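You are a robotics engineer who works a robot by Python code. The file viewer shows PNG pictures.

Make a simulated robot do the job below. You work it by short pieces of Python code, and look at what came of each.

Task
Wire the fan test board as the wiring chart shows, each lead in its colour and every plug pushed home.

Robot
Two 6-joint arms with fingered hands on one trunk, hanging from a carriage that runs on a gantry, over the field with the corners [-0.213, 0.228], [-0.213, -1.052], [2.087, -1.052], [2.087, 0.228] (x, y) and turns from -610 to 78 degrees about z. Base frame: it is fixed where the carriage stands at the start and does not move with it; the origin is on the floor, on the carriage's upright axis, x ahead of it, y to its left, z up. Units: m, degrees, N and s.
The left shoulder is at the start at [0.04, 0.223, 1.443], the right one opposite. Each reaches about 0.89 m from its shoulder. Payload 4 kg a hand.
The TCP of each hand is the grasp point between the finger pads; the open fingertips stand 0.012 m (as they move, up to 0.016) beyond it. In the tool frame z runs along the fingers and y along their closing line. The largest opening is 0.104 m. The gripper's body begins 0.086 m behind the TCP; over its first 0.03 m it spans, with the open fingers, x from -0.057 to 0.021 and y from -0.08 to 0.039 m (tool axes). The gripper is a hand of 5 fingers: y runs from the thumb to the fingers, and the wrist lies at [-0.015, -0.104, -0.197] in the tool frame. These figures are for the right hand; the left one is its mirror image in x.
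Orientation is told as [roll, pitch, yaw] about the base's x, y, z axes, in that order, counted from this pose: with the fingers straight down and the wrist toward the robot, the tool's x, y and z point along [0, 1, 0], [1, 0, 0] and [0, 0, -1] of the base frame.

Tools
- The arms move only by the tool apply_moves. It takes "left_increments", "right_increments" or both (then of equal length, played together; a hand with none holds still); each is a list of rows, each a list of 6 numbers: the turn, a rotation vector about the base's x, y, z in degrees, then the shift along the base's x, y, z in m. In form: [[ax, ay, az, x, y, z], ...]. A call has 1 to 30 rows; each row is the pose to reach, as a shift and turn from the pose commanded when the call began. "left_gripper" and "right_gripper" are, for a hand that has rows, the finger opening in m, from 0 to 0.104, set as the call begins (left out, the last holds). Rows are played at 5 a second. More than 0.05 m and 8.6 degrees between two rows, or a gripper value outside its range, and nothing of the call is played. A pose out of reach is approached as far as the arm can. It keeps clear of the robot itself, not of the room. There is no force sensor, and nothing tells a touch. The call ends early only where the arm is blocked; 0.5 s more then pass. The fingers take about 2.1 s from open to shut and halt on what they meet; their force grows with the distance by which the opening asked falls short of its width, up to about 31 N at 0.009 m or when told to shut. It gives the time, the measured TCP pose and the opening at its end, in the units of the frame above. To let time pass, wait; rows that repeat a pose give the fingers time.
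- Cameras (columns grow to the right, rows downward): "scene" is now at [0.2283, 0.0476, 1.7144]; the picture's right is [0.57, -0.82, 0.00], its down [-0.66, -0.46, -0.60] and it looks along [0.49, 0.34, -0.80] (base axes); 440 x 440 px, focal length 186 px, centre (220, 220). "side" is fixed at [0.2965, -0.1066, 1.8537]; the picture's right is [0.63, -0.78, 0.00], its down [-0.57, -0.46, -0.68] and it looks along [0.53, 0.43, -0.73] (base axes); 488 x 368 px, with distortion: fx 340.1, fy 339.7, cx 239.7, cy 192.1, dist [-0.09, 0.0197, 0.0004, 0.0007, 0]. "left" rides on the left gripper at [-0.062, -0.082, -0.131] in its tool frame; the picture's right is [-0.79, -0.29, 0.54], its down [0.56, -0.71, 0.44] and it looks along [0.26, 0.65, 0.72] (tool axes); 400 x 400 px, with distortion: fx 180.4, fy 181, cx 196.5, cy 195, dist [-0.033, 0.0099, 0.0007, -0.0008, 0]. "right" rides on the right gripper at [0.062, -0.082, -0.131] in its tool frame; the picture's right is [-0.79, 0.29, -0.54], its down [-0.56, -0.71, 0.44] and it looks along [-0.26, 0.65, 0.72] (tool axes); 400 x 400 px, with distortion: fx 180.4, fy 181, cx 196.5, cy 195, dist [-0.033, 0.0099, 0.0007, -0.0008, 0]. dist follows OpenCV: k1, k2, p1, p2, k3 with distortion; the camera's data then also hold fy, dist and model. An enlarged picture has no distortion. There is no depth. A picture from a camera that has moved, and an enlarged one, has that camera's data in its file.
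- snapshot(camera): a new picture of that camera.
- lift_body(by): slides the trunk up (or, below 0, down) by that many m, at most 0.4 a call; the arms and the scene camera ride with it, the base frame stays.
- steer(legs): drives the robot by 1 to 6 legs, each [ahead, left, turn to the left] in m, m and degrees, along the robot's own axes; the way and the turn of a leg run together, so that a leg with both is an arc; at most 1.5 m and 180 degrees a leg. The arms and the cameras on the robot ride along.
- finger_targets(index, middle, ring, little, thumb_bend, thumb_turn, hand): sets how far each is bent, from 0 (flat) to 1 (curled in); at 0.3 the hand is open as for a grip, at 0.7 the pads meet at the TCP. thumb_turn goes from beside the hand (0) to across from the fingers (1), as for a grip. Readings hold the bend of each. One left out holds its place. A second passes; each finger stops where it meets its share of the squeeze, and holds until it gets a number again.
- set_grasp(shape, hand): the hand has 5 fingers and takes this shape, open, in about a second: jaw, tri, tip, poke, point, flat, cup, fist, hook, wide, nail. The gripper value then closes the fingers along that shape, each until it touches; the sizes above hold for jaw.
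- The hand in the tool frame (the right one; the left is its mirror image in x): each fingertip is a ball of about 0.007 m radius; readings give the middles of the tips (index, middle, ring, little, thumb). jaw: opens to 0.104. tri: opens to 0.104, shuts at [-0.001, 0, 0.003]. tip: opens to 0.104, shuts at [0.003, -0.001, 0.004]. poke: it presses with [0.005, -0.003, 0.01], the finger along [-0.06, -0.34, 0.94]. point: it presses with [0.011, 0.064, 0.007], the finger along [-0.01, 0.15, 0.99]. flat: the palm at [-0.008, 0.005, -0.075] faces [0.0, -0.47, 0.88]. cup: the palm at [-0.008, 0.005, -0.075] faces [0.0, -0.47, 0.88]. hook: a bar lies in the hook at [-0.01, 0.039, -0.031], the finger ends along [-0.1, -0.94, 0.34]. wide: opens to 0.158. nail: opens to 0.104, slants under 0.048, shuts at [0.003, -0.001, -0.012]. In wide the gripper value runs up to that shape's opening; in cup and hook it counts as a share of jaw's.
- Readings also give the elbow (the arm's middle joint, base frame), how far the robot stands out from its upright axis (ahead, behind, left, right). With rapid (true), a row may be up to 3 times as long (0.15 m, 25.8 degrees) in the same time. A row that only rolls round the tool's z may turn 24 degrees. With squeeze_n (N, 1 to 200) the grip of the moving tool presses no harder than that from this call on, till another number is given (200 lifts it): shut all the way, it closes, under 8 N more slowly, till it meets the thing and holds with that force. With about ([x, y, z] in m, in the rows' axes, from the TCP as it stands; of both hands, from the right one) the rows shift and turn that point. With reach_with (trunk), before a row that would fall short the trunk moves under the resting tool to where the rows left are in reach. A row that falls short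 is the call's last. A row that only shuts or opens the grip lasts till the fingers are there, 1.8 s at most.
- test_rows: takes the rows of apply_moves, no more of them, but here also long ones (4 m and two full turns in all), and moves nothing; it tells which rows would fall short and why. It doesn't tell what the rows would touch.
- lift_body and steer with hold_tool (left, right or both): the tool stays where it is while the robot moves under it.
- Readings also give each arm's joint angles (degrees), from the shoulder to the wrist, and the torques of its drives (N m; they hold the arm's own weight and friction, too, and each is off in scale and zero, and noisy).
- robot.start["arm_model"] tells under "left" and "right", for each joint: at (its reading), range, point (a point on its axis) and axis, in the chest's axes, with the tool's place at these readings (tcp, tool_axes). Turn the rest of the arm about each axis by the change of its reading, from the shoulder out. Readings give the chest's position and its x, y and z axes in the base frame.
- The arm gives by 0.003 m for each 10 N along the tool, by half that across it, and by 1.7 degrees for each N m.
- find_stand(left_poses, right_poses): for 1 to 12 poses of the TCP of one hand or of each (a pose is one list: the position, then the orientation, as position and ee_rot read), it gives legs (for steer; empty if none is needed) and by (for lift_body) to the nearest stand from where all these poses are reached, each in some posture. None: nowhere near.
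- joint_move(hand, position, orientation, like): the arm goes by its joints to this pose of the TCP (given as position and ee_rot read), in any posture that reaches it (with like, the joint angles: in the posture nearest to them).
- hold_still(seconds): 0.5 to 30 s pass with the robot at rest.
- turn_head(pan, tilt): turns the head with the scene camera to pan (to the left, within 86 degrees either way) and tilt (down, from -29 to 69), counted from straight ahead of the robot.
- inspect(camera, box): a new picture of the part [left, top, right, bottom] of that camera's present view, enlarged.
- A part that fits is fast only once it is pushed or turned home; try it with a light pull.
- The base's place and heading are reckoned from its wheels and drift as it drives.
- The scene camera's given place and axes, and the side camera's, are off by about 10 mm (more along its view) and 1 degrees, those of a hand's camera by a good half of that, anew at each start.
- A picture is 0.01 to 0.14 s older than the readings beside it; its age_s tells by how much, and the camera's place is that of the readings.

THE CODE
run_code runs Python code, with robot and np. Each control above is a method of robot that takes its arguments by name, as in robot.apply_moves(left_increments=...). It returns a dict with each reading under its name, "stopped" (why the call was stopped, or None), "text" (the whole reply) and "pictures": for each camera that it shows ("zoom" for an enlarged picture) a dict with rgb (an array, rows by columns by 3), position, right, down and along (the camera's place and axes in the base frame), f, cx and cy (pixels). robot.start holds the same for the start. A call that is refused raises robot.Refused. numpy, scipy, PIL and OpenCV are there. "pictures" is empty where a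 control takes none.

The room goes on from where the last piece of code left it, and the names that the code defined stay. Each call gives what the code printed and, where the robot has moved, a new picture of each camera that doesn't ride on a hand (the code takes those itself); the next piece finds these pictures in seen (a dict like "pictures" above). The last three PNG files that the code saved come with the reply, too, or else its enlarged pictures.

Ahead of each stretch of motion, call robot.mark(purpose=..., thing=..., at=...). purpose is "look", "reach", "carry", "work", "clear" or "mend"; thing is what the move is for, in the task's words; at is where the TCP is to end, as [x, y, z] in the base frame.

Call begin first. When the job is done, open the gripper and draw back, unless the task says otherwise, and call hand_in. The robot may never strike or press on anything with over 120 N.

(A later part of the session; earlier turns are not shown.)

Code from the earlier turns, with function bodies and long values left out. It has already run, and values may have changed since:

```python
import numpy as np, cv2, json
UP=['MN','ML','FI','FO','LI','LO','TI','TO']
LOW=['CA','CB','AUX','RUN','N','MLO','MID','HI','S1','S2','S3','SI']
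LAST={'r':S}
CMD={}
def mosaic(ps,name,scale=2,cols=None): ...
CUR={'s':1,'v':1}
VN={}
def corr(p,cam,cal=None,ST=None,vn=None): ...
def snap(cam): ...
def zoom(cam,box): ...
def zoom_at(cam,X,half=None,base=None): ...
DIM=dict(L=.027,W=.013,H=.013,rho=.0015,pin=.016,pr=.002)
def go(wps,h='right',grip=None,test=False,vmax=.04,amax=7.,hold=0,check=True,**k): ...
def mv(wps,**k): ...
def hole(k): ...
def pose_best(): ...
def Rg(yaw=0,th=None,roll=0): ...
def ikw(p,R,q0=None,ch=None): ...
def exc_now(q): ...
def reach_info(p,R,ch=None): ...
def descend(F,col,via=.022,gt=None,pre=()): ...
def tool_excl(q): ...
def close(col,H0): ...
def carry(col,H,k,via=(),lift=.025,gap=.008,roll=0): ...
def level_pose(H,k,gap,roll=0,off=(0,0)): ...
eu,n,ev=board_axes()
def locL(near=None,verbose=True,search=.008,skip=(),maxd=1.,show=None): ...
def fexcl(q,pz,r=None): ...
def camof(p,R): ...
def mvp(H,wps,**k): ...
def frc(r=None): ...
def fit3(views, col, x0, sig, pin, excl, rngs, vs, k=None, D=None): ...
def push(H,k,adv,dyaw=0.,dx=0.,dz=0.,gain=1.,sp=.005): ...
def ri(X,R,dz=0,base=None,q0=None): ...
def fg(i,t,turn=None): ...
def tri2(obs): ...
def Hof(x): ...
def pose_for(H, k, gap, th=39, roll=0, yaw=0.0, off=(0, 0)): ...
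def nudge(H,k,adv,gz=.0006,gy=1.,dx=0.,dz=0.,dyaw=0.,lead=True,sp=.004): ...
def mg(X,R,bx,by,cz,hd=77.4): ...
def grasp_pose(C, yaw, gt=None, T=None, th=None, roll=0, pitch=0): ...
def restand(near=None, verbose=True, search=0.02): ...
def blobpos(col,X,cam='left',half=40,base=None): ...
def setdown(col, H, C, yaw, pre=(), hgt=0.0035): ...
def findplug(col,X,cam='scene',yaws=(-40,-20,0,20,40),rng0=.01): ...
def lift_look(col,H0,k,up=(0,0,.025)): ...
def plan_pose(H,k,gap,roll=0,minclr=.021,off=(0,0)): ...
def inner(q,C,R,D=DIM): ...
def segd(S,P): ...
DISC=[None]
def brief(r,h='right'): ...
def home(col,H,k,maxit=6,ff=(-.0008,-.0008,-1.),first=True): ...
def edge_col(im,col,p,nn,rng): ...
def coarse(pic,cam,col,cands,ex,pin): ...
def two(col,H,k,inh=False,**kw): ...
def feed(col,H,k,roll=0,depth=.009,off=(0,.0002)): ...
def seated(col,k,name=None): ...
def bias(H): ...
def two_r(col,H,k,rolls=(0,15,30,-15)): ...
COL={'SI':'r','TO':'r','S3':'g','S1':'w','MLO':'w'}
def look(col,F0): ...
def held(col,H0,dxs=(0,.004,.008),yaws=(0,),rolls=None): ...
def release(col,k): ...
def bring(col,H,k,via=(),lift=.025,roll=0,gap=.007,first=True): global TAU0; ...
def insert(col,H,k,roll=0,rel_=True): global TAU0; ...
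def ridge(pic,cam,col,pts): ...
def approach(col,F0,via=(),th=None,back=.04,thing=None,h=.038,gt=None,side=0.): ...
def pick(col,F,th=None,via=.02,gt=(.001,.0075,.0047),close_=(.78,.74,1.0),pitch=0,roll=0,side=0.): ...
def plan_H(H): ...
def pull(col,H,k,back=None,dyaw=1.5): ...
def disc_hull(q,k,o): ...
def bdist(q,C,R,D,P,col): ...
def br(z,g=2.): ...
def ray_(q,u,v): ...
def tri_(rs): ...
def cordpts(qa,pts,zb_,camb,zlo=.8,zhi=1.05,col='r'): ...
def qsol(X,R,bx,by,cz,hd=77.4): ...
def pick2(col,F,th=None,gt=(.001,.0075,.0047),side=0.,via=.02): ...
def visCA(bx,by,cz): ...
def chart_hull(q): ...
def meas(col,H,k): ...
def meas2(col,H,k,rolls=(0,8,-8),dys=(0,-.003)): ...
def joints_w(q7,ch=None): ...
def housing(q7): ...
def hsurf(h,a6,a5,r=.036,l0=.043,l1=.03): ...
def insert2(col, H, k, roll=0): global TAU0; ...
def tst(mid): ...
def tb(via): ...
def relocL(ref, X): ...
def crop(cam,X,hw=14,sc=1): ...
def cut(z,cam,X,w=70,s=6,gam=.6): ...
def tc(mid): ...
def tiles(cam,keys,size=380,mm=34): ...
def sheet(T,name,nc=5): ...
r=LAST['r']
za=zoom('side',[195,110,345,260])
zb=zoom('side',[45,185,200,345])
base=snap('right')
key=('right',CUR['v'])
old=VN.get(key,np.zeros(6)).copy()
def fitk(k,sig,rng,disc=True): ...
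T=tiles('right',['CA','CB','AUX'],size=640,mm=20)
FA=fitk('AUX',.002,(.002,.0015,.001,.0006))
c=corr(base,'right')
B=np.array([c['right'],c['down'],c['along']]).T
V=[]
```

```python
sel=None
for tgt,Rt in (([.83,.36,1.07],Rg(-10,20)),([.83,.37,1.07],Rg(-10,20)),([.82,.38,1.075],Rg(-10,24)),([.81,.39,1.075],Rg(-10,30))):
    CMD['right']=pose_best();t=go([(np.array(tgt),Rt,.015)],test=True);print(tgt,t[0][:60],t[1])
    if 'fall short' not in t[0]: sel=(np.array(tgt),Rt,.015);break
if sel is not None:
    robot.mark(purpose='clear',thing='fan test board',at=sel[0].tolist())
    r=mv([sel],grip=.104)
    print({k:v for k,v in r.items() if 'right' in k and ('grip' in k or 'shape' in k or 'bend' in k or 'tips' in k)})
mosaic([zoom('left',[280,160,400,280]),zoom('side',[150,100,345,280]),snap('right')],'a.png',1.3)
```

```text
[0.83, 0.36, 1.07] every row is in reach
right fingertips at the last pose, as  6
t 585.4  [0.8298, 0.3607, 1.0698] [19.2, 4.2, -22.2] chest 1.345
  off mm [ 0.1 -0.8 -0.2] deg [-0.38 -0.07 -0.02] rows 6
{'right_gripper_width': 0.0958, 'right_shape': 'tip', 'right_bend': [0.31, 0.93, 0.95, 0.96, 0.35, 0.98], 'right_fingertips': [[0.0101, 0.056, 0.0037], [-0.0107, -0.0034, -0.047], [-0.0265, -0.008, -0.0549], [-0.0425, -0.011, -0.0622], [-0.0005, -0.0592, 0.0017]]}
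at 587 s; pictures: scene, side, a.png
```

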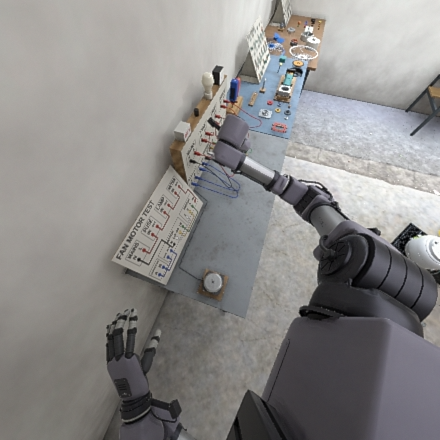

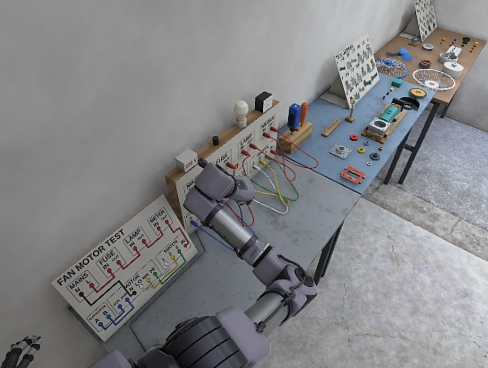

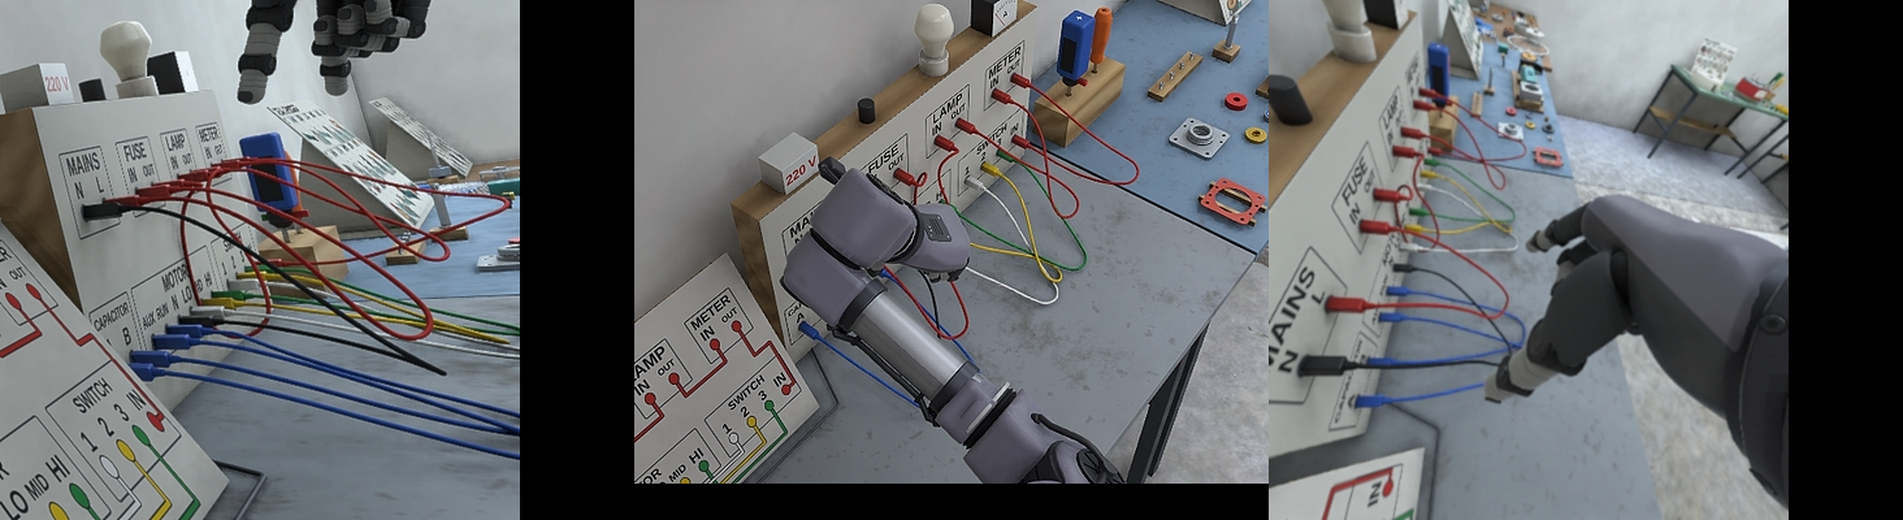

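Request:
hand_in()

```text
Handed in.
```

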